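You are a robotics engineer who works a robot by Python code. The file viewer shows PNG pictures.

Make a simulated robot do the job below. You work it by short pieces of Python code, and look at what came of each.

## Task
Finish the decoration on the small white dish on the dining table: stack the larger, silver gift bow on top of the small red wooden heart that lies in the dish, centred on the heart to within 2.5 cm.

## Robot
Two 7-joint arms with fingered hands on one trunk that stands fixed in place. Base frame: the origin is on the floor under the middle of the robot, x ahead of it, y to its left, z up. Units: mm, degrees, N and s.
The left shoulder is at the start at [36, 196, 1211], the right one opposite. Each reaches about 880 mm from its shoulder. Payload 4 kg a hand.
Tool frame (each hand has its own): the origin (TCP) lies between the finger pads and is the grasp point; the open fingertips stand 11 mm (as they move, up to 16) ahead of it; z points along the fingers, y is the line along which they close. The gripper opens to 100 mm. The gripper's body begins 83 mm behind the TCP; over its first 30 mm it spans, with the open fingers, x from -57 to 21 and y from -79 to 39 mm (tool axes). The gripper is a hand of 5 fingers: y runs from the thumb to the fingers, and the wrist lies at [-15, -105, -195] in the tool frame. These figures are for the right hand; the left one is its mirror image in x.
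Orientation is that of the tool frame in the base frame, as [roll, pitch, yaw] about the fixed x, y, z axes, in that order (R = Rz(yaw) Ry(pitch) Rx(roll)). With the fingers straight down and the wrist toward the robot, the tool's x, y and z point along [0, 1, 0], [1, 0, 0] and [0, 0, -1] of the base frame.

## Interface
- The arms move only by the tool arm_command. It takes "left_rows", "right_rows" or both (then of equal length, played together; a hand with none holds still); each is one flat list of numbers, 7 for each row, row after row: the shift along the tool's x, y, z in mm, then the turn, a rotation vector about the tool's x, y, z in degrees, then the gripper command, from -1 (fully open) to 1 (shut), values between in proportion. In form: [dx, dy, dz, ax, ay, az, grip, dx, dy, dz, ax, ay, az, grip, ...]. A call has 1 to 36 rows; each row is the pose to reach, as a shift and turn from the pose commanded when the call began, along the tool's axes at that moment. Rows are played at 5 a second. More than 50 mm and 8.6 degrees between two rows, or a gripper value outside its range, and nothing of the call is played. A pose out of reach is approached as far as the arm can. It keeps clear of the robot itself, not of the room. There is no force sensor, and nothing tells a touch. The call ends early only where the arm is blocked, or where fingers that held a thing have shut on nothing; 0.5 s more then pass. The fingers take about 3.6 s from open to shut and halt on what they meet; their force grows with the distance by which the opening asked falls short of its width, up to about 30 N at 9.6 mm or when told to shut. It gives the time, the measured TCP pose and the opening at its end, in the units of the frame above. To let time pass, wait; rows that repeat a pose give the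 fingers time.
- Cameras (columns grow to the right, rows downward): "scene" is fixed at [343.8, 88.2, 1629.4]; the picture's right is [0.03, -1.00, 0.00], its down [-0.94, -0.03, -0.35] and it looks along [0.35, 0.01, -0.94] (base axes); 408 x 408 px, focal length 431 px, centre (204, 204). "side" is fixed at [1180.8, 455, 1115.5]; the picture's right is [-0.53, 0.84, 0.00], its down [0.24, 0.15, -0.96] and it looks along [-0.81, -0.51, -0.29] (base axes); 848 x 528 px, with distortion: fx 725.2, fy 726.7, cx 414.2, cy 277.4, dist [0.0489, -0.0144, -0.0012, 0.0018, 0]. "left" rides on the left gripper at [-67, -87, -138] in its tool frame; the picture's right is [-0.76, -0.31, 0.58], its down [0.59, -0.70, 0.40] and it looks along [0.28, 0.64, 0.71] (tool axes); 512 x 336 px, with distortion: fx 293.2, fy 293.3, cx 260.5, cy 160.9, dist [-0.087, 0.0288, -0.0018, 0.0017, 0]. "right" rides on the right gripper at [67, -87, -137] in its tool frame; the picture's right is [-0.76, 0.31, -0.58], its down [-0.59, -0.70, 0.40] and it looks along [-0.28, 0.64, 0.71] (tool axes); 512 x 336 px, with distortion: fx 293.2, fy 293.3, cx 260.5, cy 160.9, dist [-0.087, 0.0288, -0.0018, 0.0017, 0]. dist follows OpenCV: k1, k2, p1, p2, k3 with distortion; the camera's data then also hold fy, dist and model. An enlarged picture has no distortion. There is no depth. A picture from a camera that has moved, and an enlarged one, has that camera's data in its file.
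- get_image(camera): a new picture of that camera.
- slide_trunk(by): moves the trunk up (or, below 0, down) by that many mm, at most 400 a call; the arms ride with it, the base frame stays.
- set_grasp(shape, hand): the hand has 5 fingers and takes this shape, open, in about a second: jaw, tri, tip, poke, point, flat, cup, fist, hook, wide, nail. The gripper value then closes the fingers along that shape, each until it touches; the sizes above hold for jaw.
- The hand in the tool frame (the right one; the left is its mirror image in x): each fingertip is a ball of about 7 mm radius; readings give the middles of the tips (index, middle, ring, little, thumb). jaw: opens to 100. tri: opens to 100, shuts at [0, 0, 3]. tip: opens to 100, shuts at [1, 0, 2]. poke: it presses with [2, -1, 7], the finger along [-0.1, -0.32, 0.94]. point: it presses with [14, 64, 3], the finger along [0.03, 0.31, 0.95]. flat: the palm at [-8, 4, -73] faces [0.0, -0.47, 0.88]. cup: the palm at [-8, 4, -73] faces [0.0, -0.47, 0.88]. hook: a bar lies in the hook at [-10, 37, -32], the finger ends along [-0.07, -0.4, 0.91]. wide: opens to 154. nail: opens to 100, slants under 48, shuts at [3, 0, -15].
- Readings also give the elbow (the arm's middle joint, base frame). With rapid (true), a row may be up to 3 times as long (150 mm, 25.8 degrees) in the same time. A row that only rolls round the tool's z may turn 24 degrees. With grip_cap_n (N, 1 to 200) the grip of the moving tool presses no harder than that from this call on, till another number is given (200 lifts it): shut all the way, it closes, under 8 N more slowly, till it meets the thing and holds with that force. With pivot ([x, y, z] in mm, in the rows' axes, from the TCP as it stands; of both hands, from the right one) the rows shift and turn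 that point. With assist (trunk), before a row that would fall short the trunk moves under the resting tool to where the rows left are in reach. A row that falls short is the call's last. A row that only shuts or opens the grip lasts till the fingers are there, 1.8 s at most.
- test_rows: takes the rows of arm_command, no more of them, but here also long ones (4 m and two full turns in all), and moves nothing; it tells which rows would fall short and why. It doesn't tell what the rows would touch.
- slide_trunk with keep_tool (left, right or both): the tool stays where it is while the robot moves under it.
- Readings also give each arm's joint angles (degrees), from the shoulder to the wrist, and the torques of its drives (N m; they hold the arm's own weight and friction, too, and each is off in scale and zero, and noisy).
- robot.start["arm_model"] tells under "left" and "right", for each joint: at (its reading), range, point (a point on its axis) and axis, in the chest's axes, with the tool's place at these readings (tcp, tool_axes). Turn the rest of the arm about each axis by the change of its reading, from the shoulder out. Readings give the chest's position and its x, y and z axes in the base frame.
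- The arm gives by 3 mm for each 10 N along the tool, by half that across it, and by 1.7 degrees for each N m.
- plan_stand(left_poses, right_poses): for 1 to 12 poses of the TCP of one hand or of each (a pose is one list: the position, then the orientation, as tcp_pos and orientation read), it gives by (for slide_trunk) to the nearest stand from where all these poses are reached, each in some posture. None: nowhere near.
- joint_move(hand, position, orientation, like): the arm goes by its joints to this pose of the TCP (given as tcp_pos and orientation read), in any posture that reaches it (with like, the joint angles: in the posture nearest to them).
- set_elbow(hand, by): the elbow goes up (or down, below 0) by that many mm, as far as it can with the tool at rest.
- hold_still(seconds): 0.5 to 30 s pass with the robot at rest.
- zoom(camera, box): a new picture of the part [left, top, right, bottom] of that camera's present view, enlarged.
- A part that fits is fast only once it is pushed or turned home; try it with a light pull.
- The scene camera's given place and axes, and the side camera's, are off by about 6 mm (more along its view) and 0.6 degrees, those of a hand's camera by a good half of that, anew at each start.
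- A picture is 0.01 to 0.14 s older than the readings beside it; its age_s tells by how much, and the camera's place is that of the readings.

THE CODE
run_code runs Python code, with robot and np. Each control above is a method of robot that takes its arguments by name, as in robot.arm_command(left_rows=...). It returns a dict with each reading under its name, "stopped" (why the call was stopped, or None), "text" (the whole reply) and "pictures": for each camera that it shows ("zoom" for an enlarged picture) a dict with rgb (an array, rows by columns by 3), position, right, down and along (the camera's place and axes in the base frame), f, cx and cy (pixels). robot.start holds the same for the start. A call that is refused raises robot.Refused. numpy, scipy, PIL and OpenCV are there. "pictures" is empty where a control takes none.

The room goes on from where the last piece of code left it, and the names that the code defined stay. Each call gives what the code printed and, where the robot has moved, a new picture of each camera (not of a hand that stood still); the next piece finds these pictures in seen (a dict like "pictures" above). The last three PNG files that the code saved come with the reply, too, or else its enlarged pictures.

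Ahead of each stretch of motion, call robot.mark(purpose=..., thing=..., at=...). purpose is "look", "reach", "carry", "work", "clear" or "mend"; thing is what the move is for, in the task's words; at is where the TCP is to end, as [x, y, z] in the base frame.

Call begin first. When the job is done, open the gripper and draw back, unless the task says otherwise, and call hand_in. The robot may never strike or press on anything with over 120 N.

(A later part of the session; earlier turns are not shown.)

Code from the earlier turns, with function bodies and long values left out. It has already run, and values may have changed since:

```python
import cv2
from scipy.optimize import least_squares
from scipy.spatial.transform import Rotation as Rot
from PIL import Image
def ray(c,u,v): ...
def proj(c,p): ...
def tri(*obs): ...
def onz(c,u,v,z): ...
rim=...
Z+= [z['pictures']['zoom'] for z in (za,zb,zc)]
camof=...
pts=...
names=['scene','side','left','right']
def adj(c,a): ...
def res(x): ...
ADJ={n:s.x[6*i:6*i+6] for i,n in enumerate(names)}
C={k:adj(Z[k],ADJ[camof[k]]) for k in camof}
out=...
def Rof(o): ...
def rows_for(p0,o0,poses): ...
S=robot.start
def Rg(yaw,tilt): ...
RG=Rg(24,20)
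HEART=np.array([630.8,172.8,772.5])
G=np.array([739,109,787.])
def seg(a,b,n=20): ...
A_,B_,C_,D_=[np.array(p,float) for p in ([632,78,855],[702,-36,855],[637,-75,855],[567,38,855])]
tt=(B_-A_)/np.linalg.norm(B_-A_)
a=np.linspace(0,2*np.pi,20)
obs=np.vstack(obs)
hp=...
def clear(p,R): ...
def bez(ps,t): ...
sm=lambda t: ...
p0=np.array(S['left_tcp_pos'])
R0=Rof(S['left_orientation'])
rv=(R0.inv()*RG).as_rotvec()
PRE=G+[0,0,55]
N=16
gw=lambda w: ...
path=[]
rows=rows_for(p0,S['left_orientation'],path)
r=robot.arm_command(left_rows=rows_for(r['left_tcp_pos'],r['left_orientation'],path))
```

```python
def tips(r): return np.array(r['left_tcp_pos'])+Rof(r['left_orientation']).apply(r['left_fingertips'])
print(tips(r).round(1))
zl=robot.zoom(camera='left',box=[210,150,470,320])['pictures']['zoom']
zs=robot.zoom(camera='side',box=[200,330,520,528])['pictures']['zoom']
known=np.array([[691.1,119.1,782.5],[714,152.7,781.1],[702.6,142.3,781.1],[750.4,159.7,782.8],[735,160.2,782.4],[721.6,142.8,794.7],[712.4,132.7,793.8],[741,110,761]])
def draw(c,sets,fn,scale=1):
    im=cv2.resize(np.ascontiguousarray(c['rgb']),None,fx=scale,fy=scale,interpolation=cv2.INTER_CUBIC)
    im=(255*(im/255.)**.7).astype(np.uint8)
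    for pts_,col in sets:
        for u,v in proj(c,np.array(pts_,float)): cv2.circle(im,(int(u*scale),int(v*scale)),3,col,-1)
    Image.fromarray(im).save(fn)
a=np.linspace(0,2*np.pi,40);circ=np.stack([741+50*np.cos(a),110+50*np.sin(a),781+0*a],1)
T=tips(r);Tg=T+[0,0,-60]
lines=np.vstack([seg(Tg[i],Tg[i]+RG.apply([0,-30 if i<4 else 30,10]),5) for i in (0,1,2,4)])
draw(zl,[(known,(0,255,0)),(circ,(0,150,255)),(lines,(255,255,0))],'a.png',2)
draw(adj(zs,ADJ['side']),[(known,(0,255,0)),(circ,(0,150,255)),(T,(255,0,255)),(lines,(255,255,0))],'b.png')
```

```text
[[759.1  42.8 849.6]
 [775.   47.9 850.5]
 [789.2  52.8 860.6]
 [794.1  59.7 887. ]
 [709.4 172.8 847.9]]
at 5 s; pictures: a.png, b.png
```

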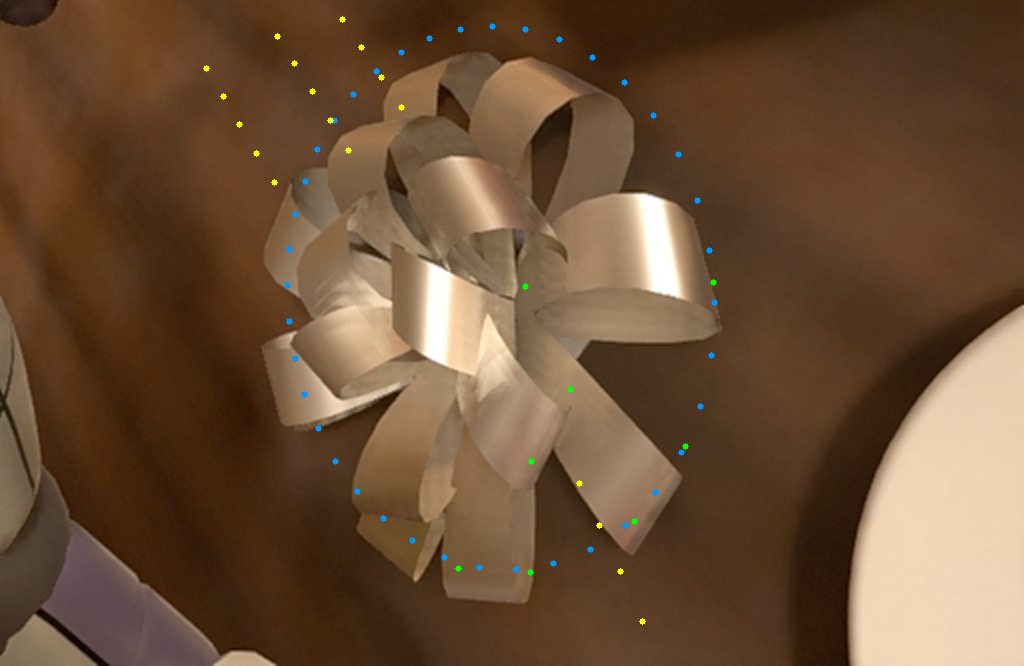

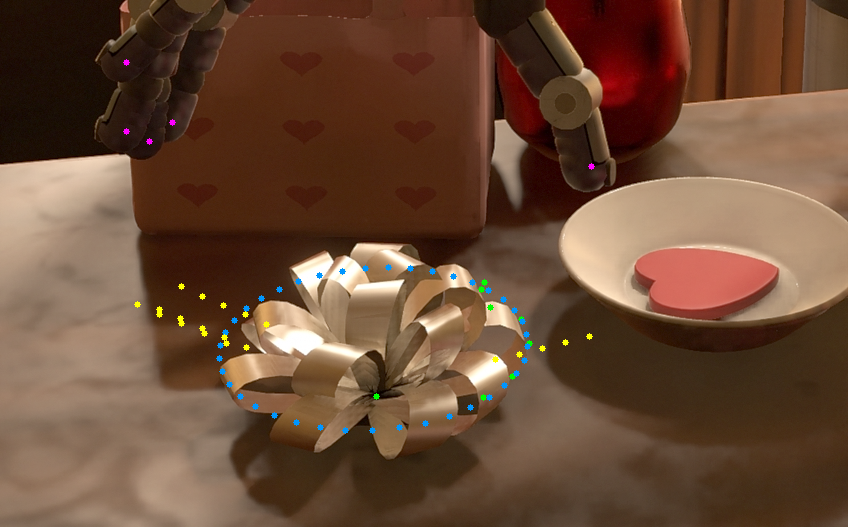

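```python
Z+= [zl,zs,seen['left']];camof.update({13:'left',14:'side',15:'left'})
def adj(c,a):
    c=dict(c);M=np.stack([c['right'],c['down'],c['along']],1)
    R=Rot.from_rotvec(M@np.radians(a[3:])).as_matrix()
    c['position']=c['position']+M@a[:3]
    for k in('right','down','along'):c[k]=R@c[k]
    return c
pts.update({
'l6b':[(4,85,266),(6,105,123),(11,167,308),(13,316,277)],
'l6a':[(4,112,295),(6,107,158),(11,223,310),(13,341,239.5)],
'l7b':[(4,70,170),(6,163,64),(11,76,250),(13,224,299)],
'l7a':[(4,68,209),(6,130,80),(11,104,282),(13,263.5,301.5)],
'm1b':[(4,112,231),(11,173,252),(6,149,107),(13,262,245)],
'm1a':[(4,135,255),(11,227,248),(6,157,142),(13,285,206)],
})
p0=np.concatenate([tri(*[(Z[k],u,v) for k,u,v in o])[0] for o in pts.values()])
fixed=[(T[4],14,587,170,3),(T[1],14,146,140,3),(T[0],14,172,124,3),(T[2],14,122,133,3),(T[0],15,227,132,2)]
def res(x):
    A={n:x[6*i:6*i+6] for i,n in enumerate(names)}
    r=[]
    for n in names:
        s=1 if n in('scene','side') else .55
        r+=list(A[n][:3]/(np.array([4,4,7])*s))+list(A[n][3:]/(.4*s))
    CC={k:adj(Z[k],A[camof[k]]) for k in camof}
    d=x[24:28];X=x[28:].reshape(-1,3)
    for p,o in zip(X,pts.values()):
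        for k,u,v in o: r+=list((proj(CC[k],p)[0]-[u,v])/2)
    for p,k,u,v,sg in fixed: r+=list((proj(CC[k],p)[0]-[u,v])/sg)
    for k,pp in list(rim.items())+[(10,[(79,92),(40,39),(45,138)]),(15,[(429,310),(450,250),(505,213)])]:
        for u,v in pp:
            o,dd=ray(CC[k],u,v);q=o+dd*(d[2]-o[2])/dd[2]
            r.append((np.linalg.norm(q[:2]-d[:2])-d[3])/.7)
    return np.array(r)
s=least_squares(res,np.concatenate([np.zeros(24),[625,176,790,54],p0]))
ADJ={n:s.x[6*i:6*i+6] for i,n in enumerate(names)}
print({n:a.round(2) for n,a in ADJ.items()});print('dish',s.x[24:28].round(1));print(dict(zip(pts,s.x[28:].reshape(-1,3).round(1))));print(s.fun.round(1))
C={k:adj(Z[k],ADJ[camof[k]]) for k in camof}
print('bag bottom A',tri((C[8],474,472),(C[3],437,159),(C[15],492,131)))
zz=s.x[28:].reshape(-1,3)[6:10,2].mean()
q=np.array([onz(C[4],u,v,zz) for u,v in out]);print(q.tolist())
rr=least_squares(lambda a:np.linalg.norm(q[:,:2]-a[:2],axis=1)-a[2],[*q.mean(0)[:2],50]);print(zz,rr.x.round(1))
for k in (1,2,3):
    im=Z[k]['rgb'].astype(float);m=((im[...,0]>110)&(im[...,0]>2.3*im[...,1])).astype(np.uint8)
    n,l,st,ce=cv2.connectedComponentsWithStats(m)
    u,v=proj(C[k],[630,173,773])[0];i=l[int(v),int(u)];print(k,onz(C[k],*ce[i],s.x[30]-1))
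```

```text
{'scene': array([ 1.54, -1.31,  3.27,  0.2 ,  0.17, -0.49]), 'side': array([ 3.76,  1.03,  1.13, -0.07,  0.24, -0.39]), 'left': array([ 2.29, -1.19,  4.43,  0.17, -0.15, -0.05]), 'right': array([-0.24, -0.81, -2.49, -0.04, -0.11,  0.08])}
dish [629.2 175.7 786.1  54.4]
{'tip': array([610.8, 193.1, 774.3]), 'notch': array([644.6, 160.8, 774.8]), 'A': array([632.3,  79.3, 855.3]), 'B': array([702.1, -34.5, 854.2]), 'C': array([637.6, -73.8, 853.8]), 'D': array([567.7,  39.5, 853.9]), 'l6b': array([714.4, 153.5, 781.7]), 'l6a': array([703. , 143.2, 781.9]), 'l7b': array([750.5, 160.4, 784. ]), 'l7a': array([735.2, 161. , 783. ]), 'm1b': array([721.8, 143.5, 795.5]), 'm1a': array([712.4, 133.2, 794.4])}
[ 0.4 -0.3  0.5  0.5  0.4 -1.2  0.9  0.3  0.2 -0.2  0.6 -1.   1.  -0.5
  1.2  0.8 -0.7 -0.2 -0.1 -0.4 -0.6 -0.2 -0.5  0.4 -0.1 -0.1 -0.2 -0.
 -0.1  0.4  0.3 -0.4 -0.4  0.2  0.4 -0.1 -1.1 -0.3 -0.1 -0.  -0.8 -0.2
  0.3 -1.1  0.5  1.5 -0.  -0.5  0.5  0.1  0.6  0.5  0.1 -0.5  0.3  0.
  0.1  0.4 -0.2  0.3 -0.4 -0.  -0.1 -0.2 -0.8 -0.6 -0.3  0.4  0.3 -0.
 -0.1 -0.4 -0.7  0.1 -0.1  0.1 -0.3 -0.3  0.2 -0.6  0.1 -0.2  0.2 -0.6
  0.1  0.2  0.5 -0.2 -1.   0.2 -0.   0.7  0.1 -0.5 -0.4 -0.  -0.5 -0.1
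 -0.2 -0.8 -0.3  0.6  0.2  0.   2.1  1.2 -1.   0.2 -0.6  0.2 -0.9  0.5
  0.8 -0.5  0.1  0.8 -0.8 -0.2  0.4 -0.1  1.1  0.2  0.8 -0.2  0.  -0.1
  0.6 -0.1 -0.2 -0.1  0.4  0.   0.  -0.5 -1.  -0.9  0.2  0.4  0.5  0.2]
bag bottom A (array([634. ,  77.6, 764.9]), [0.4, 0.6, 0.9])
[[787.1, 129.9, 782.6], [790.8, 110.6, 782.6], [787.3, 95.1, 782.6], [777.8, 77.6, 782.6], [749.5, 62.0, 782.6], [725.5, 61.8, 782.6], [713.4, 70.7, 782.6], [698.3, 84.1, 782.6], [691.8, 101.2, 782.6], [691.0, 121.2, 782.6], [702.8, 142.7, 782.6], [713.6, 152.9, 782.6], [735.6, 160.3, 782.6], [751.1, 160.6, 782.6], [759.6, 157.5, 782.6], [773.3, 148.8, 782.6]]
782.6453931745488 [740.6 111.   50. ]
1 [631.6 174.1 773.3]
2 [631.6 172.9 773.3]
3 [631.3 173.5 773.3]
at 5 s; pictures: none, as the robot has not moved
```

```python
G=np.array([741.8,111.5,786.5]);RG=Rg(22.5,20)
p0=np.array(r['left_tcp_pos']);R0=Rof(r['left_orientation']);rv=(R0.inv()*RG).as_rotvec()
path=[(p0+(G-p0)*sm(i/6),R0*Rot.from_rotvec(rv*sm(i/6)),gw(126-12*i/6)) for i in range(1,7)]
path+=[(G,RG,1)]
rows=rows_for(p0,r['left_orientation'],path)
t=robot.test_rows(left_rows=rows)['text'];print(t)
if t.startswith('every'):
    robot.mark(purpose='reach',thing='larger, silver gift bow',at=G.tolist())
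    r=robot.arm_command(left_rows=rows,grip_cap_n=6);print(r['text']);print(tips(r).round(1))
    zs=robot.zoom(camera='side',box=[220,330,540,528])['pictures']['zoom']
```

```text
every row is in reach
left fingertips at the last pose, as now bent (base frame): [[760.0, 47.0, 792.0], [777.0, 51.0, 794.0], [790.0, 56.0, 803.0], [795.0, 64.0, 830.0], [714.0, 178.0, 790.0]]
time_s: 9.0
left_tcp_pos: [741.9, 112.9, 787.4]
left_orientation: [179.8, -20.1, 22.6]
left_width: 88.0
left_shape: wide
left_fingertips: [[-6.0, 52.0, 1.3], [10.9, 49.1, 3.9], [27.8, 46.6, 0.6], [44.0, 46.0, -17.4], [0.2, -47.5, 3.0]]
left_joint angles: [63.4, 5.2, -32.9, 21.6, 63.4, -47.7, -82.9]
left_joint torques: [18.81, 0.34, 2.08, 6.68, 0.47, 0.47, 0.02]
left_elbow: [348.7, 211.3, 1062.7]
right_tcp_pos: [534.1, -127.7, 1061.1]
right_orientation: [-179.9, 0.1, 90.1]
right_width: 99.7
right_shape: jaw
right_fingertips: [[6.4, 55.1, 0.2], [-11.4, 57.1, 4.2], [-28.2, 57.4, 1.0], [-43.4, 52.7, -20.9], [-0.1, -57.3, 2.3]]
right_joint angles: [62.2, 34.7, -42.9, 116.7, 41.9, -105.6, 51.6]
right_joint torques: [17.11, 2.71, 6.04, 2.31, -0.65, 0.62, 0.03]
right_elbow: [297.7, -373.7, 1080.4]
left joints allow a turn about the tool's z of: [0.0, -120.0]
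trunk travel left (down, up): [-409.0, 338.0]
chest position: [16.6, 0.5, 1212.0]
chest axes: [[0.9986, -0.0001, -0.0535], [0.0001, 1.0, 0.0001], [0.0535, -0.0001, 0.9986]]
[[757.   62.9 784.3]
 [771.4  72.  787.6]
 [784.   80.  796.5]
 [792.1  84.  819. ]
 [724.8 157.2 784.5]]
at 9 s; pictures: scene, left, side, 035_zoom.png
```

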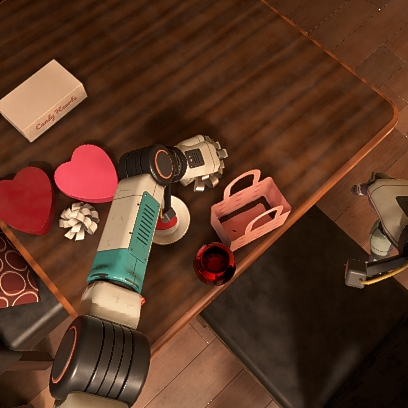

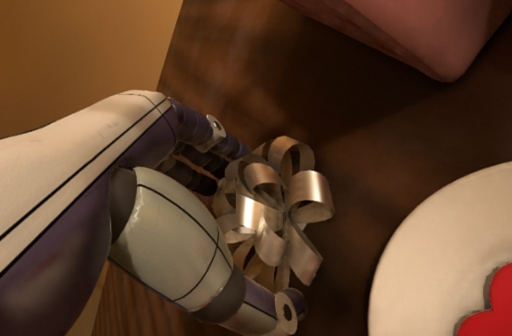

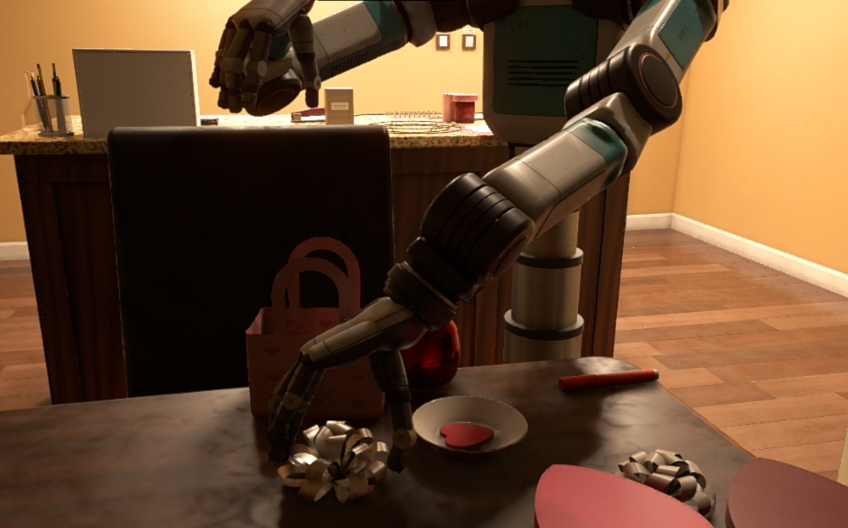

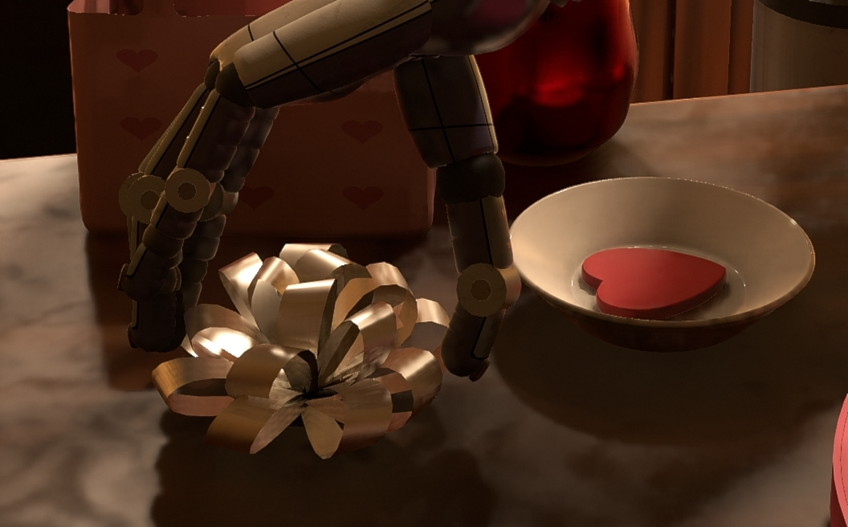

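```python
g=robot.zoom(camera='left',box=[140,110,400,336]);print(g['text']);zl_g=g['pictures']['zoom'];rg=r
draw(zl_g,[],'a.png',2)
hp={'cam':[-67,-87,-138],'wrist':[15,-105,-195],'knuck':[-24,20,-100],'then':[-24,-79,-113],'idx':[-18,70,0],'idx2':[-20,62,-45],'back':[-24,-20,-150],'lit':[58,62,-45]}
for yaw in (22,35,45,55,65):
    R=Rg(yaw,20)
    print(yaw,[clear(np.array([632,174,z]),R) for z in (798,840)])
```

```text
1.41 times; it has an f, cx and cy of its own
22 [{'cam': 132, 'wrist': 208, 'knuck': 65, 'then': 134, 'idx': 68, 'idx2': 34, 'back': 110, 'lit': 79}, {'cam': 156, 'wrist': 239, 'knuck': 97, 'then': 156, 'idx': 34, 'idx2': 33, 'back': 146, 'lit': 82}]
35 [{'cam': 107, 'wrist': 192, 'knuck': 65, 'then': 115, 'idx': 74, 'idx2': 34, 'back': 101, 'lit': 95}, {'cam': 136, 'wrist': 226, 'knuck': 86, 'then': 139, 'idx': 44, 'idx2': 33, 'back': 140, 'lit': 98}]
45 [{'cam': 90, 'wrist': 181, 'knuck': 56, 'then': 100, 'idx': 81, 'idx2': 40, 'back': 97, 'lit': 107}, {'cam': 123, 'wrist': 216, 'knuck': 77, 'then': 128, 'idx': 55, 'idx2': 39, 'back': 131, 'lit': 111}]
55 [{'cam': 75, 'wrist': 170, 'knuck': 50, 'then': 86, 'idx': 89, 'idx2': 49, 'back': 95, 'lit': 118}, {'cam': 112, 'wrist': 207, 'knuck': 68, 'then': 117, 'idx': 66, 'idx2': 49, 'back': 120, 'lit': 123}]
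65 [{'cam': 65, 'wrist': 160, 'knuck': 46, 'then': 73, 'idx': 98, 'idx2': 60, 'back': 90, 'lit': 128}, {'cam': 106, 'wrist': 199, 'knuck': 62, 'then': 108, 'idx': 78, 'idx2': 60, 'back': 109, 'lit': 134}]
at 9 s; pictures: a.png
```

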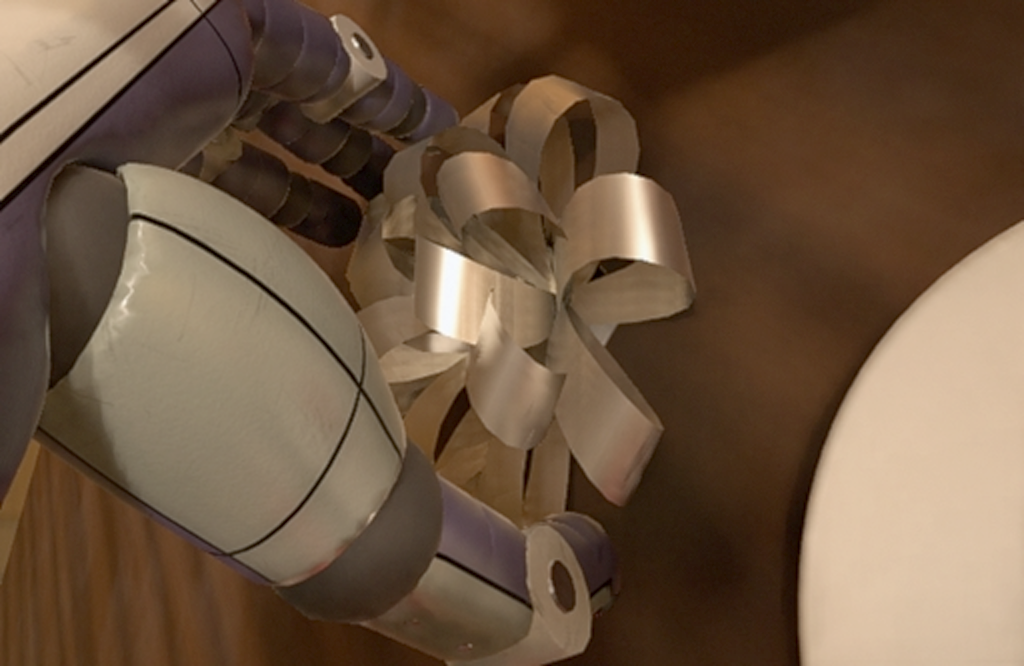

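```python
HEART=np.array([631.5,173.6,773.5])
robot.mark(purpose='carry',thing='larger, silver gift bow',at=[632,175,799])
L=G+[-4,6,42]
path=[(bez([G,G+[0,0,26],L],t),RG,1) for t in (.08,.25,.5,.78,1)]
r=robot.arm_command(left_rows=rows_for(G,RG.as_euler('xyz',degrees=True),path));print(r['text']);print(tips(r).round(1))
zs=robot.zoom(camera='side',box=[220,330,540,528])['pictures']['zoom']
zl=robot.zoom(camera='left',box=[140,110,400,336])['pictures']['zoom']
draw(zl,[],'a.png',2);draw(zs,[],'b.png')
```

```text
time_s: 10.2
left_tcp_pos: [739.7, 117.5, 823.0]
left_orientation: [179.9, -20.0, 22.5]
left_width: 66.2
left_shape: wide
left_fingertips: [[-6.0, 42.8, 3.1], [11.1, 35.6, 3.9], [28.6, 38.8, 1.2], [43.0, 42.6, -15.7], [0.2, -39.1, 2.6]]
left_joint angles: [60.7, 10.0, -34.6, 36.4, 59.6, -53.6, -72.3]
left_joint torques: [20.8, -0.21, 4.09, 7.34, 0.61, 0.78, 0.0]
left_elbow: [335.3, 236.7, 1053.5]
right_tcp_pos: [534.2, -127.7, 1061.0]
right_orientation: [-179.9, 0.1, 90.1]
right_width: 99.7
right_shape: jaw
right_fingertips: [[6.4, 55.1, 0.2], [-11.4, 57.1, 4.2], [-28.2, 57.4, 1.0], [-43.4, 52.7, -20.9], [-0.1, -57.3, 2.3]]
right_joint angles: [62.2, 34.7, -42.8, 116.7, 42.0, -105.6, 51.6]
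right_joint torques: [17.57, 2.4, 6.38, 3.2, -0.76, 0.64, 0.08]
right_elbow: [297.7, -373.7, 1080.4]
left joints allow a turn about the tool's z of: [10.0, -130.0]
trunk travel left (down, up): [-410.0, 337.0]
chest position: [16.7, 0.6, 1211.9]
chest axes: [[0.9986, -0.0001, -0.0536], [0.0001, 1.0, 0.0], [0.0536, 0.0, 0.9986]]
stopped in row 5 (left hand): the held thing left the tool; the commanded pose is now the measured one
[[751.8  76.2 818.1]
 [764.2  89.1 823.2]
 [779.7  92.1 831.7]
 [788.3  91.6 852.5]
 [725.8 154.  820.6]]
at 11 s; pictures: scene, left, side, a.png, b.png
```

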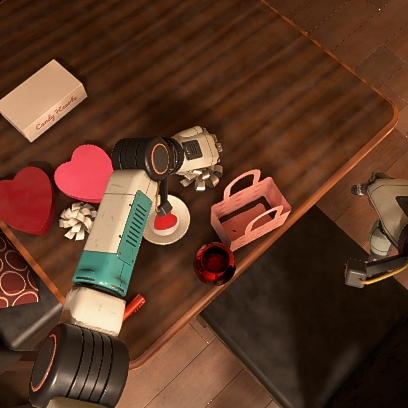

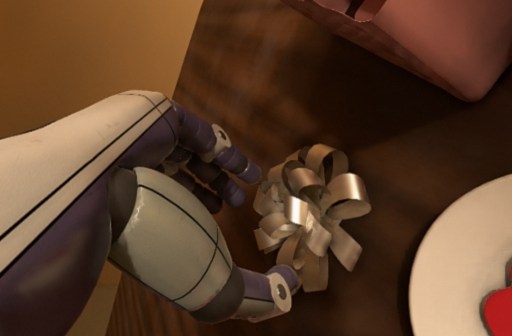

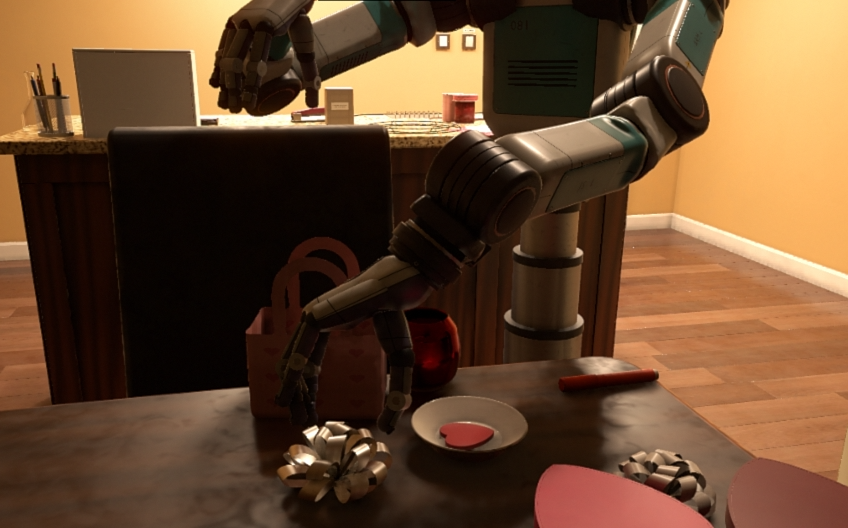

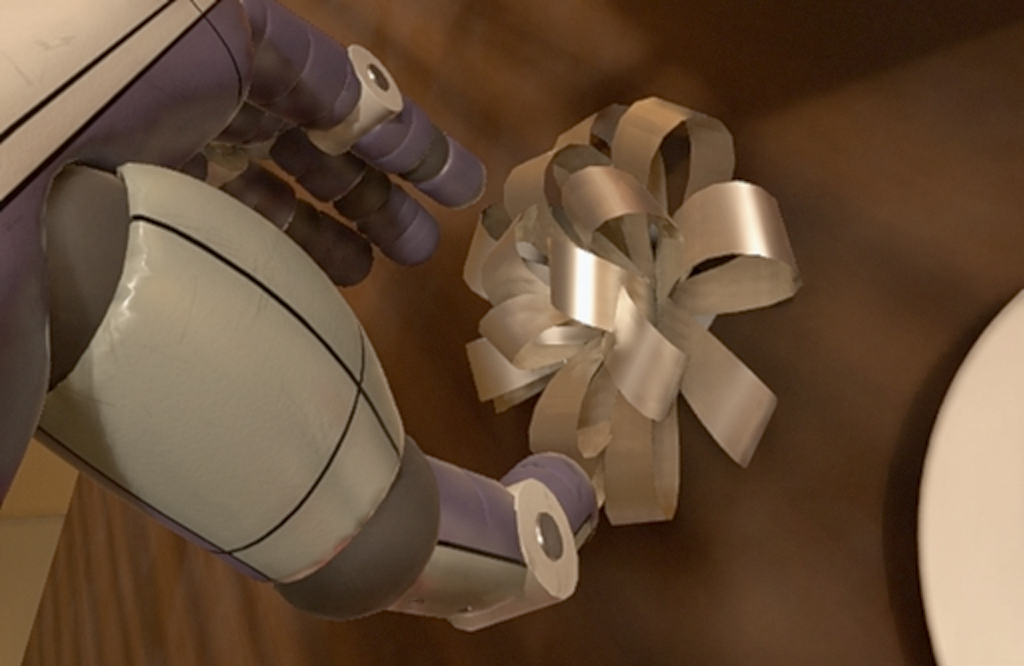

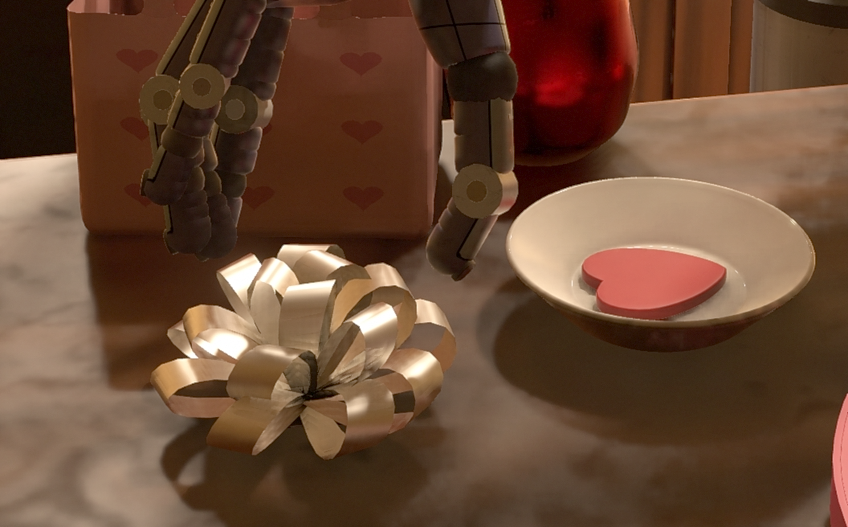

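```python
X=dict(zip(pts,s.x[28:].reshape(-1,3)))
B0=np.array([740.6,111,762.])
def fitbow(obsl,x0=np.zeros(6),planar=False):
    def tf(x,p): return B0+x[:3]+Rot.from_rotvec(np.radians(x[3:])).apply(np.array(p)-B0)
    def f(x):
        o=[(proj(c,tf(x,X[k]))[0]-uv) for c,k,uv in obsl]
        return np.concatenate(o+([x[2:5]*100] if planar else []))
    q=least_squares(f,x0);return q.x,q.fun,(lambda p:tf(q.x,p))
cl=adj(zl,ADJ['left']);cg=adj(zl_g,ADJ['left'])
xn,fn,TFn=fitbow([(cl,k,np.array(uv)/2) for k,uv in dict(l6a=(777,400),l6b=(745,467),l7a=(674,520),l7b=(609,524),m1a=(686,356),m1b=(661,419)).items()],planar=True)
print(xn.round(1),fn.round(1))
Tg=tips(rg)
print({k:TFn(X[k]).round(1) for k in ('l6a','l6b','l7a','l7b','m1a','m1b')})
print(TFn(q).round(1))
# top view of the bow as it lies now, with the fingertips of the failed grasp
def topview(TF_x,z,tipsets,fn):
    gx,gy=np.meshgrid(np.arange(800),np.arange(800))
    W=np.stack([741+(400-gy)/5,108+(400-gx)/5,z+0*gx],-1).reshape(-1,3)
    W0=Rot.from_rotvec(np.radians(TF_x[3:])).inv().apply(W-B0-TF_x[:3])+B0
    uv=proj(C[4],W0).reshape(800,800,2).astype(np.float32)
    im=cv2.remap(Z[4]['rgb'],uv[...,0],uv[...,1],cv2.INTER_CUBIC);im=(255*(im/255.)**.6).astype(np.uint8)
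    for T_,col in tipsets:
        for p in T_: cv2.circle(im,(int(400-(p[1]-108)*5),int(400-(p[0]-741)*5)),35,col,1)
    Image.fromarray(im).save(fn)
topview(xn,782.5,[(Tg,(0,255,0))],'a.png')
zr=robot.zoom(camera='right',box=[30,32,125,105])['pictures']['zoom'];draw(zr,[],'b.png',2)
zs2=robot.zoom(camera='side',box=[262,405,404,515])['pictures']['zoom'];draw(adj(zs2,ADJ['side']),[(Tg,(0,255,0))],'c.png')
```

```text
[ 3.5 -5.4  0.   0.  -0.   2.9] [ 1.  -0.2  0.  -0.4 -2.2 -0.4  2.6 -0.   0.1  0.2 -1.3  0.8  0.   0.
 -0. ]
{'l6a': array([704.9, 135.8, 781.9]), 'l6b': array([715.8, 146.7, 781.7]), 'l7a': array([736.2, 155.2, 783. ]), 'l7b': array([751.5, 155.4, 784. ]), 'm1a': array([714.8, 126.3, 794.4]), 'm1b': array([723.7, 137.1, 795.5])}
[[789.6 126.8 782.6]
 [794.3 107.7 782.6]
 [791.5  92.  782.6]
 [782.9  74.1 782.6]
 [755.5  57.1 782.6]
 [731.5  55.7 782.6]
 [719.   63.9 782.6]
 [703.2  76.5 782.6]
 [695.9  93.3 782.6]
 [694.  113.2 782.6]
 [704.7 135.3 782.6]
 [715.  146.  782.6]
 [736.6 154.5 782.6]
 [752.1 155.6 782.6]
 [760.7 153.  782.6]
 [774.8 145.  782.6]]
at 13 s; pictures: a.png, b.png, c.png
```

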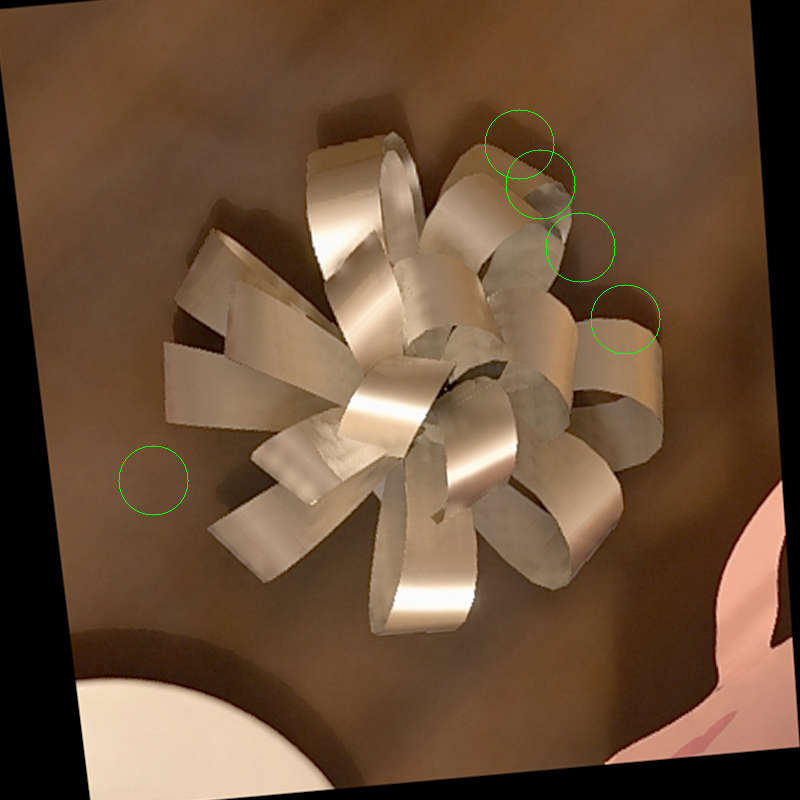

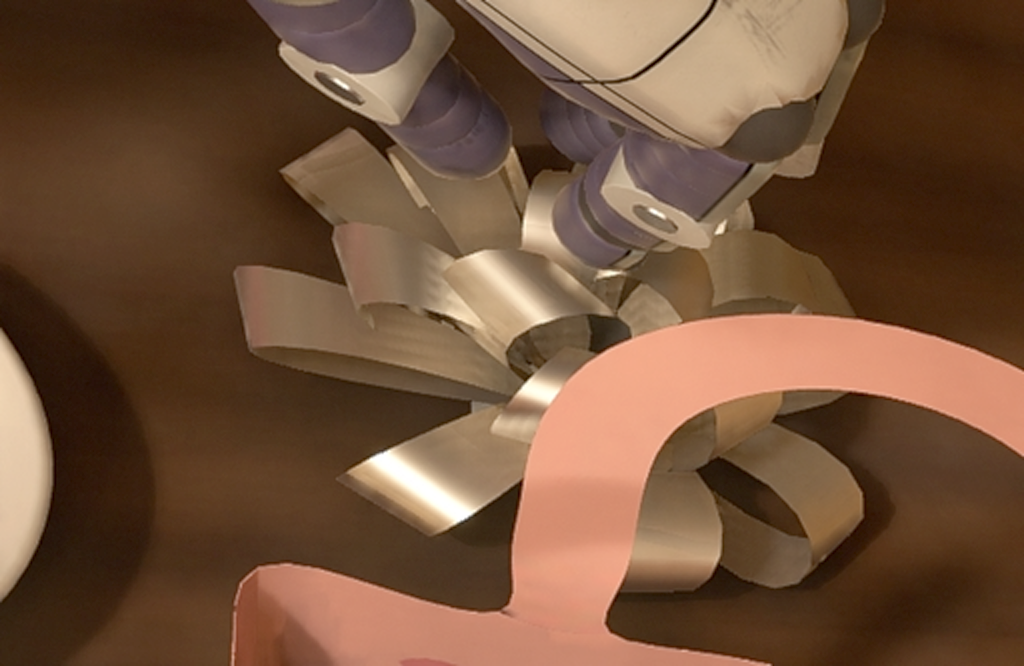

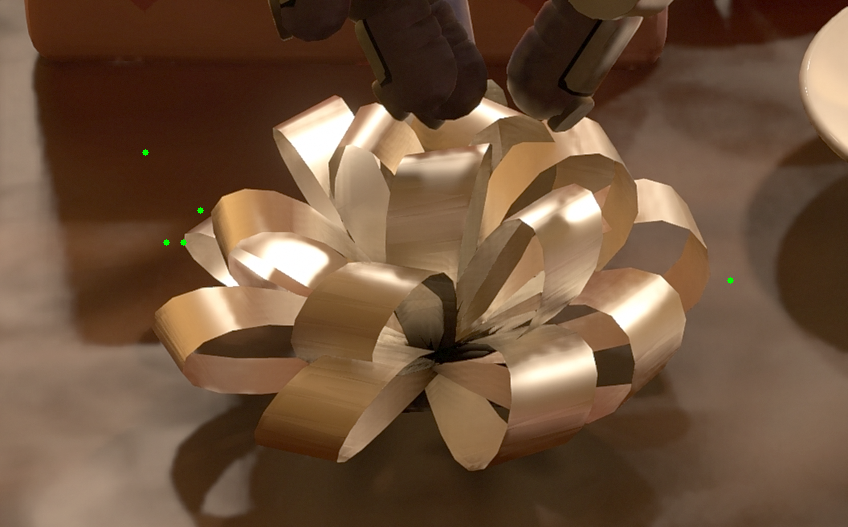

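```python
print('l2 a',tri((C[4],302,114),(C[7],146,312)))
print('l2 b',tri((C[4],255,87),(C[7],172,358)))
print('l1 a',tri((C[4],205,78),(C[7],236,428)),'l1 b',tri((C[4],160,84),(C[7],319,456)))
print('l3 a',tri((C[4],345,190),(C[7],184,230)))
print('l8 a',tri((C[4],106,116),(C[7],452,468),(C[13],178,264)),'l8 b',tri((C[4],80,149),(C[11],66,233),(C[13],208,291)))
print('l4',tri((C[4],316,262),(C[7],272,124)))
xg,fg,TFg=fitbow([(cg,k,np.array(uv)/2) for k,uv in dict(l6a=(663,428),l6b=(620,505),m1a=(565,377),m1b=(535,447)).items()],planar=True);print(xg.round(1),fg.round(1))
a=np.linspace(0,2*np.pi,40);circ=np.stack([744.1+50*np.cos(a),105.6+50*np.sin(a),782.5+0*a],1)
draw(cg,[(Tg,(255,0,255)),(circ,(0,150,255))],'a.png',2)
draw(adj(zs2,ADJ['side']),[(Tg,(255,0,255)),(circ,(0,150,255)),([[744.1,105.6,762],[744.1,105.6,802]],(0,255,0))],'b.png')
g=robot.get_image(camera='left');print(g['text']);draw(g['pictures']['left'],[],'c.png',2)
```

```text
l2 a (array([778.5,  77.8, 779.4]), [0.2, 0.2])
l2 b (array([788.7,  94.4, 781.1]), [0.9, 0.9])
l1 a (array([793.9, 112.9, 776.9]), [0.9, 0.9]) l1 b (array([791.5, 129.1, 776. ]), [1.3, 1.3])
l3 a (array([750. ,  61.2, 776.3]), [0.2, 0.2])
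l8 a (array([779.9, 148.7, 774.6]), [2.4, 2.0, 1.4]) l8 b (array([760.4, 158.1, 781.5]), [0.5, 0.2, 0.3])
l4 (array([721.2,  66.1, 784.8]), [5.9, 5.9])
[ 0.4 -5.2 -0.  -0.  -0.  -1.2] [ 1.6  1.7  2.6 -0.6 -1.3 -1.1 -3.6 -0.2 -0.  -0.  -0. ]
taken
at 13 s; pictures: a.png, b.png, c.png
```

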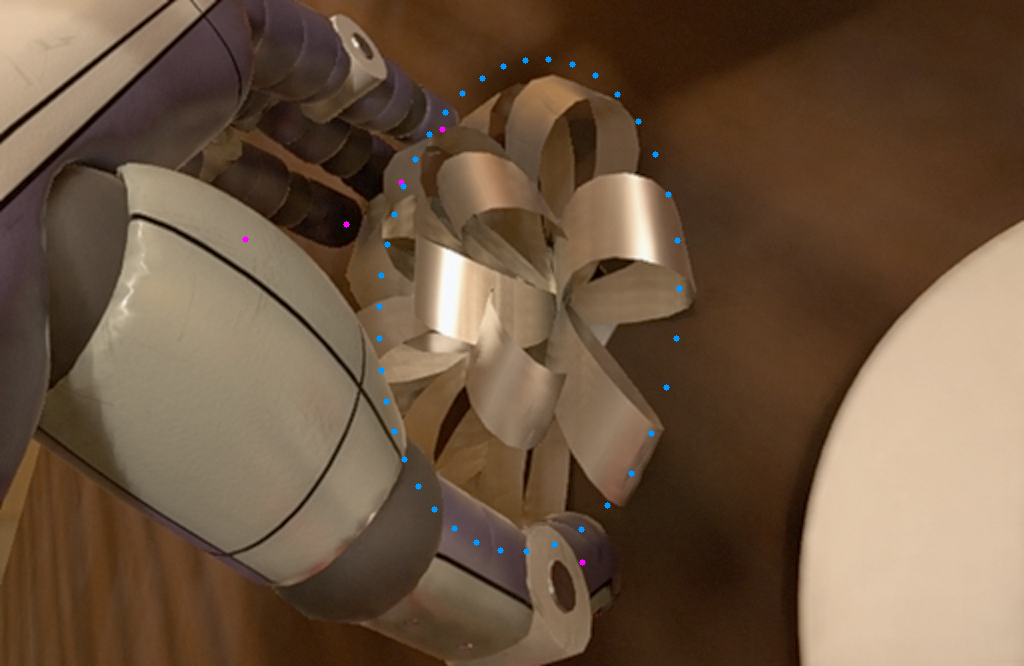

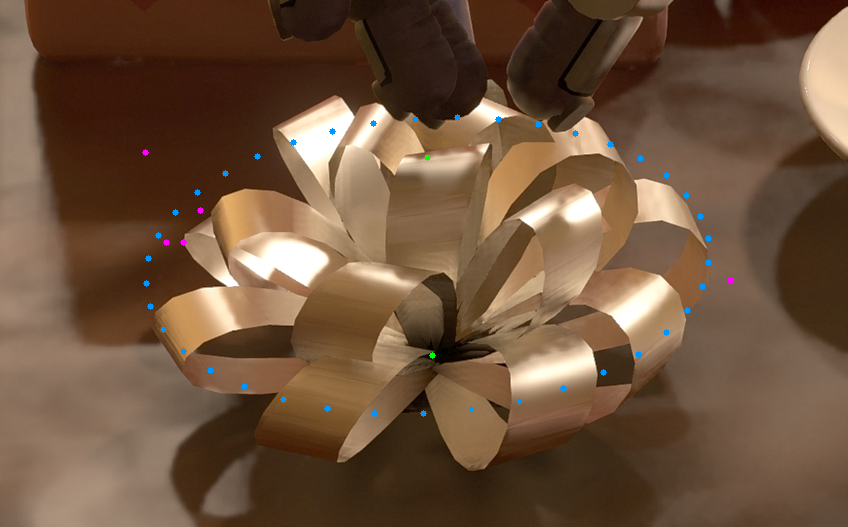

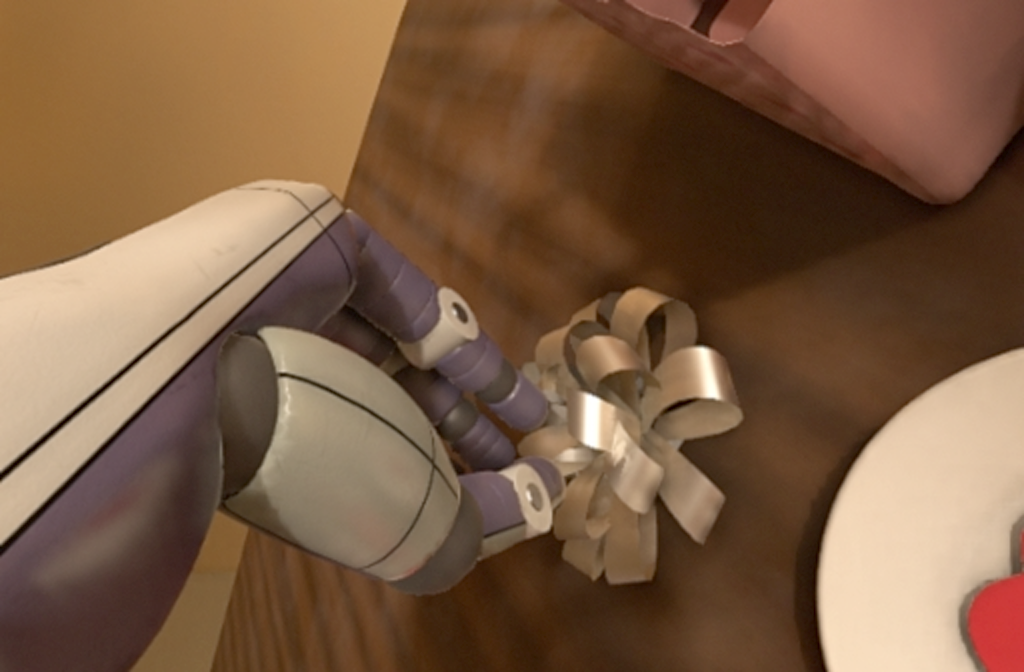

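```python
def Rg2(yaw,tilt,roll): return Rof([180,0,yaw])*Rot.from_euler('x',roll,degrees=True)*Rot.from_euler('y',tilt,degrees=True)
RG=Rg2(27,21,3);G=np.array([745.2,107.3,778.8])
print((G+RG.apply(rg['left_fingertips'])).round(1),clear(G,RG))
p0=np.array(r['left_tcp_pos']);R0=Rof(r['left_orientation']);rv=(R0.inv()*RG).as_rotvec()
U=np.array([G[0],G[1],820])
path1=[(p0+(U-p0)*sm(i/11),R0*Rot.from_rotvec(rv*sm(i/11)),gw(116)) for i in range(1,12)]
path2=[(U+(G-U)*sm(i/5),RG,gw(116)) for i in range(1,6)]+[(G,RG,1)]
t=robot.test_rows(left_rows=rows_for(p0,r['left_orientation'],path1+path2))['text'];print(t)
if t.startswith('every'):
    robot.mark(purpose='mend',thing='larger, silver gift bow',at=G.tolist())
    r=robot.arm_command(left_rows=rows_for(p0,r['left_orientation'],path1),grip_cap_n=10);print(r['left_width'],r['stopped'],tips(r).round(1))
    if r['left_width']>110 and not r['stopped']:
        r=robot.arm_command(left_rows=rows_for(U,RG.as_euler('xyz',degrees=True),path2));print(r['text']);print(tips(r).round(1))
    zs=robot.zoom(camera='side',box=[220,330,540,528])['pictures']['zoom']
    zl=robot.zoom(camera='left',box=[140,110,400,336])['pictures']['zoom']
    draw(zl,[],'a.png',2);draw(zs,[],'b.png')
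```

```text
[[764.1  58.9 772.7]
 [777.8  68.9 776.5]
 [789.9  77.3 785.8]
 [797.9  80.7 808.4]
 [724.7 150.3 778.6]] {'cam': 65, 'wrist': 125, 'knuck': 52, 'then': 74, 'idx': 120, 'idx2': 81, 'back': 33, 'lit': 140}
every row is in reach
left fingertips at the last pose, as now bent (base frame): [[746.0, 96.0, 773.0], [757.0, 110.0, 778.0], [771.0, 115.0, 787.0], [786.0, 106.0, 803.0], [741.0, 118.0, 776.0]]
115.5 None [[766.1  45.7 818.6]
 [783.3  52.4 821.7]
 [797.6  57.2 829.4]
 [801.   63.6 855.2]
 [714.9 164.4 823.1]]
time_s: 18.6
left_tcp_pos: [742.6, 106.9, 778.8]
left_orientation: [-176.6, -21.2, 25.7]
left_width: 95.5
left_shape: wide
left_fingertips: [[-6.0, 54.1, 0.6], [10.4, 51.2, 3.8], [27.9, 49.0, -0.6], [42.5, 47.5, -17.3], [-0.1, -54.5, 2.6]]
left_joint angles: [63.7, 3.0, -35.3, 20.4, 56.5, -44.3, -74.1]
left_joint torques: [20.49, -0.85, 1.93, 6.65, 0.41, 0.69, 0.01]
left_elbow: [347.7, 199.1, 1063.6]
right_tcp_pos: [534.2, -127.7, 1061.0]
right_orientation: [-179.9, 0.1, 90.1]
right_width: 99.7
right_shape: jaw
right_fingertips: [[6.4, 55.1, 0.2], [-11.4, 57.1, 4.2], [-28.2, 57.4, 1.0], [-43.4, 52.7, -20.9], [-0.1, -57.3, 2.3]]
right_joint angles: [62.2, 34.7, -42.9, 116.7, 41.9, -105.6, 51.6]
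right_joint torques: [17.42, 2.37, 6.71, 3.2, -0.58, 0.67, -0.03]
right_elbow: [297.7, -373.7, 1080.4]
left joints allow a turn about the tool's z of: [0.0, -100.0]
trunk travel left (down, up): [-410.0, 337.0]
chest position: [16.7, 0.5, 1211.9]
chest axes: [[0.9986, -0.0001, -0.0536], [0.0001, 1.0, 0.0001], [0.0536, -0.0001, 0.9986]]
[[762.2  56.4 773.1]
 [775.6  66.3 776.2]
 [788.   74.4 786.7]
 [794.6  78.2 807.6]
 [718.6 155.9 779.4]]
at 19 s; pictures: scene, left, side, a.png, b.png
```

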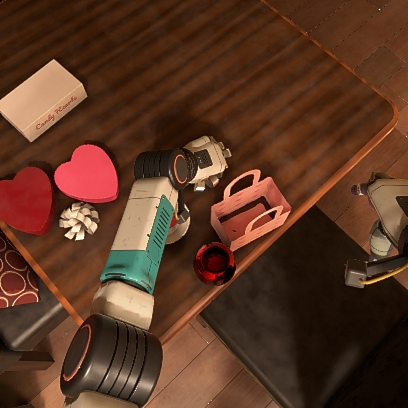

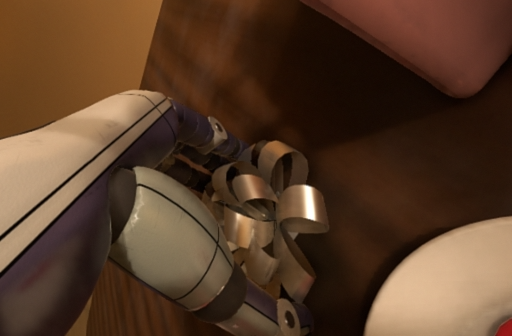

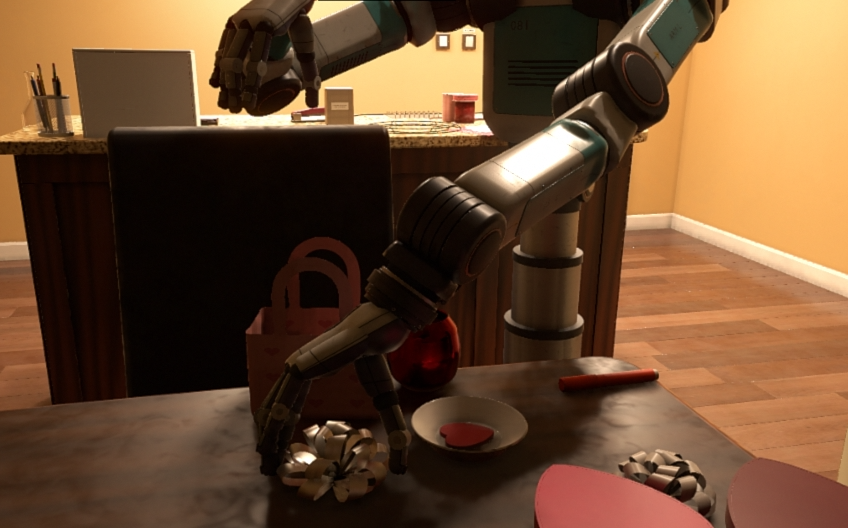

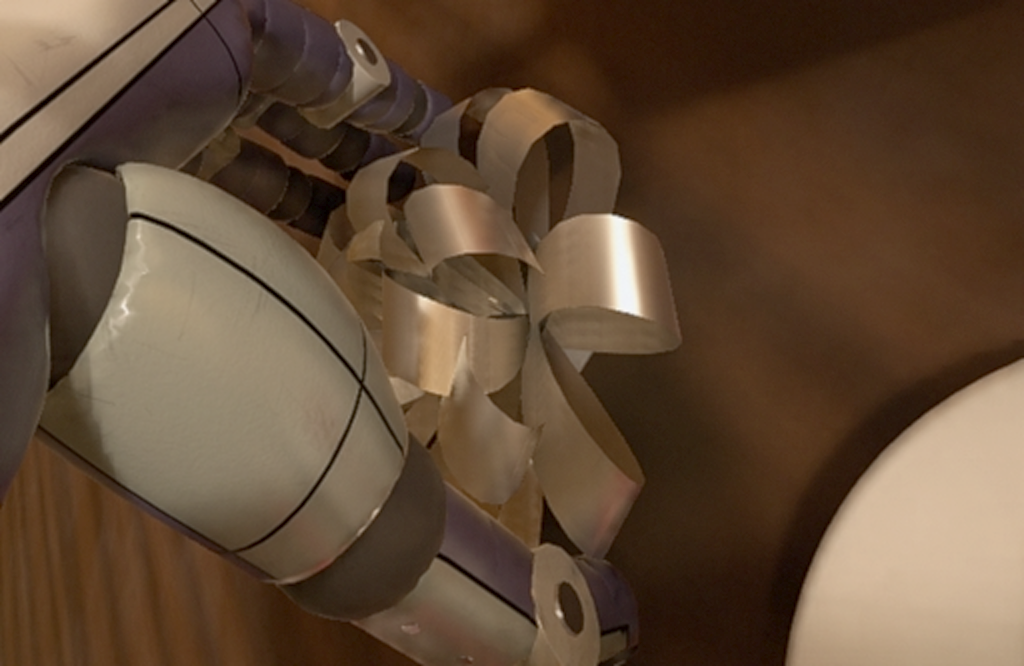

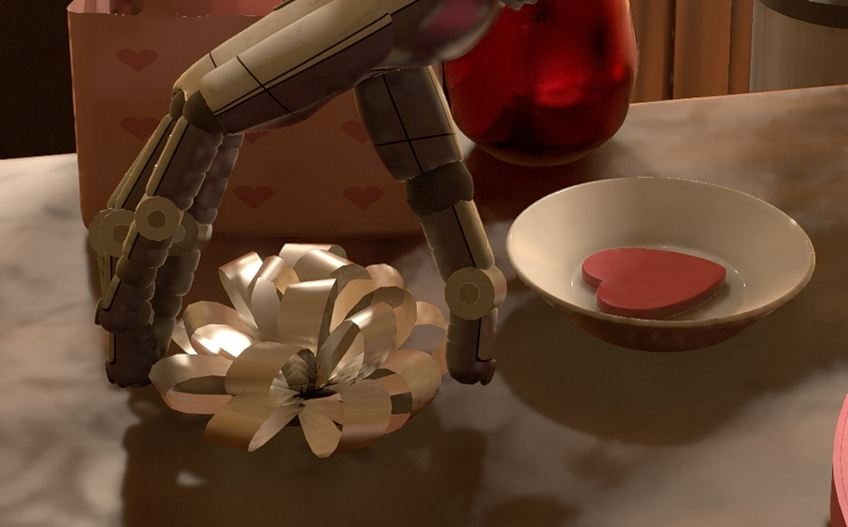

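```python
rg=r;Tg=tips(r);zl_g=zl;zs_g=zs
G=np.array(r['left_tcp_pos']);RG=Rof(r['left_orientation'])
robot.mark(purpose='carry',thing='larger, silver gift bow',at=[632,175,795])
L=G+[-3,4,48]
path=[(bez([G,G+[0,0,28],L],t),RG,1) for t in (.06,.18,.38,.62,.84,1)]
r=robot.arm_command(left_rows=rows_for(G,r['left_orientation'],path));print(r['text']);print(tips(r).round(1))
zs=robot.zoom(camera='side',box=[220,330,540,528])['pictures']['zoom']
zl=robot.zoom(camera='left',box=[140,110,400,336])['pictures']['zoom']
draw(zl,[],'a.png',2);draw(zs,[],'b.png')
```

```text
time_s: 20.2
left_tcp_pos: [742.7, 111.1, 820.8]
left_orientation: [-176.6, -21.2, 25.7]
left_width: 68.6
left_shape: wide
left_fingertips: [[-5.8, 42.7, 2.5], [11.3, 37.4, 3.7], [27.8, 39.9, 0.3], [42.9, 49.3, -18.3], [0.1, -44.2, 3.4]]
left_joint angles: [60.9, 8.6, -37.1, 37.5, 52.1, -52.2, -62.7]
left_joint torques: [19.76, 0.21, 3.72, 7.62, 0.32, 0.77, 0.05]
left_elbow: [340.6, 229.1, 1050.9]
right_tcp_pos: [534.4, -127.8, 1060.9]
right_orientation: [-179.9, 0.1, 90.1]
right_width: 99.7
right_shape: jaw
right_fingertips: [[6.4, 55.1, 0.2], [-11.4, 57.1, 4.2], [-28.2, 57.4, 1.0], [-43.4, 52.7, -20.9], [-0.1, -57.3, 2.3]]
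right_joint angles: [62.2, 34.7, -42.9, 116.7, 41.9, -105.6, 51.6]
right_joint torques: [17.26, 2.59, 6.59, 1.92, -0.55, 0.63, 0.0]
right_elbow: [297.7, -373.7, 1080.4]
left joints allow a turn about the tool's z of: [10.0, -110.0]
trunk travel left (down, up): [-410.0, 337.0]
chest position: [16.8, 0.5, 1211.9]
chest axes: [[0.9986, -0.0001, -0.0537], [0.0001, 1.0, 0.0001], [0.0537, -0.0001, 0.9986]]
stopped in row 6 (left hand): the held thing left the tool; the commanded pose is now the measured one
[[757.9  71.3 814. ]
 [770.2  83.2 819.4]
 [784.2  86.9 828.4]
 [795.6  80.7 850.6]
 [723.8 151.2 820.1]]
at 21 s; pictures: scene, left, side, a.png, b.png
```

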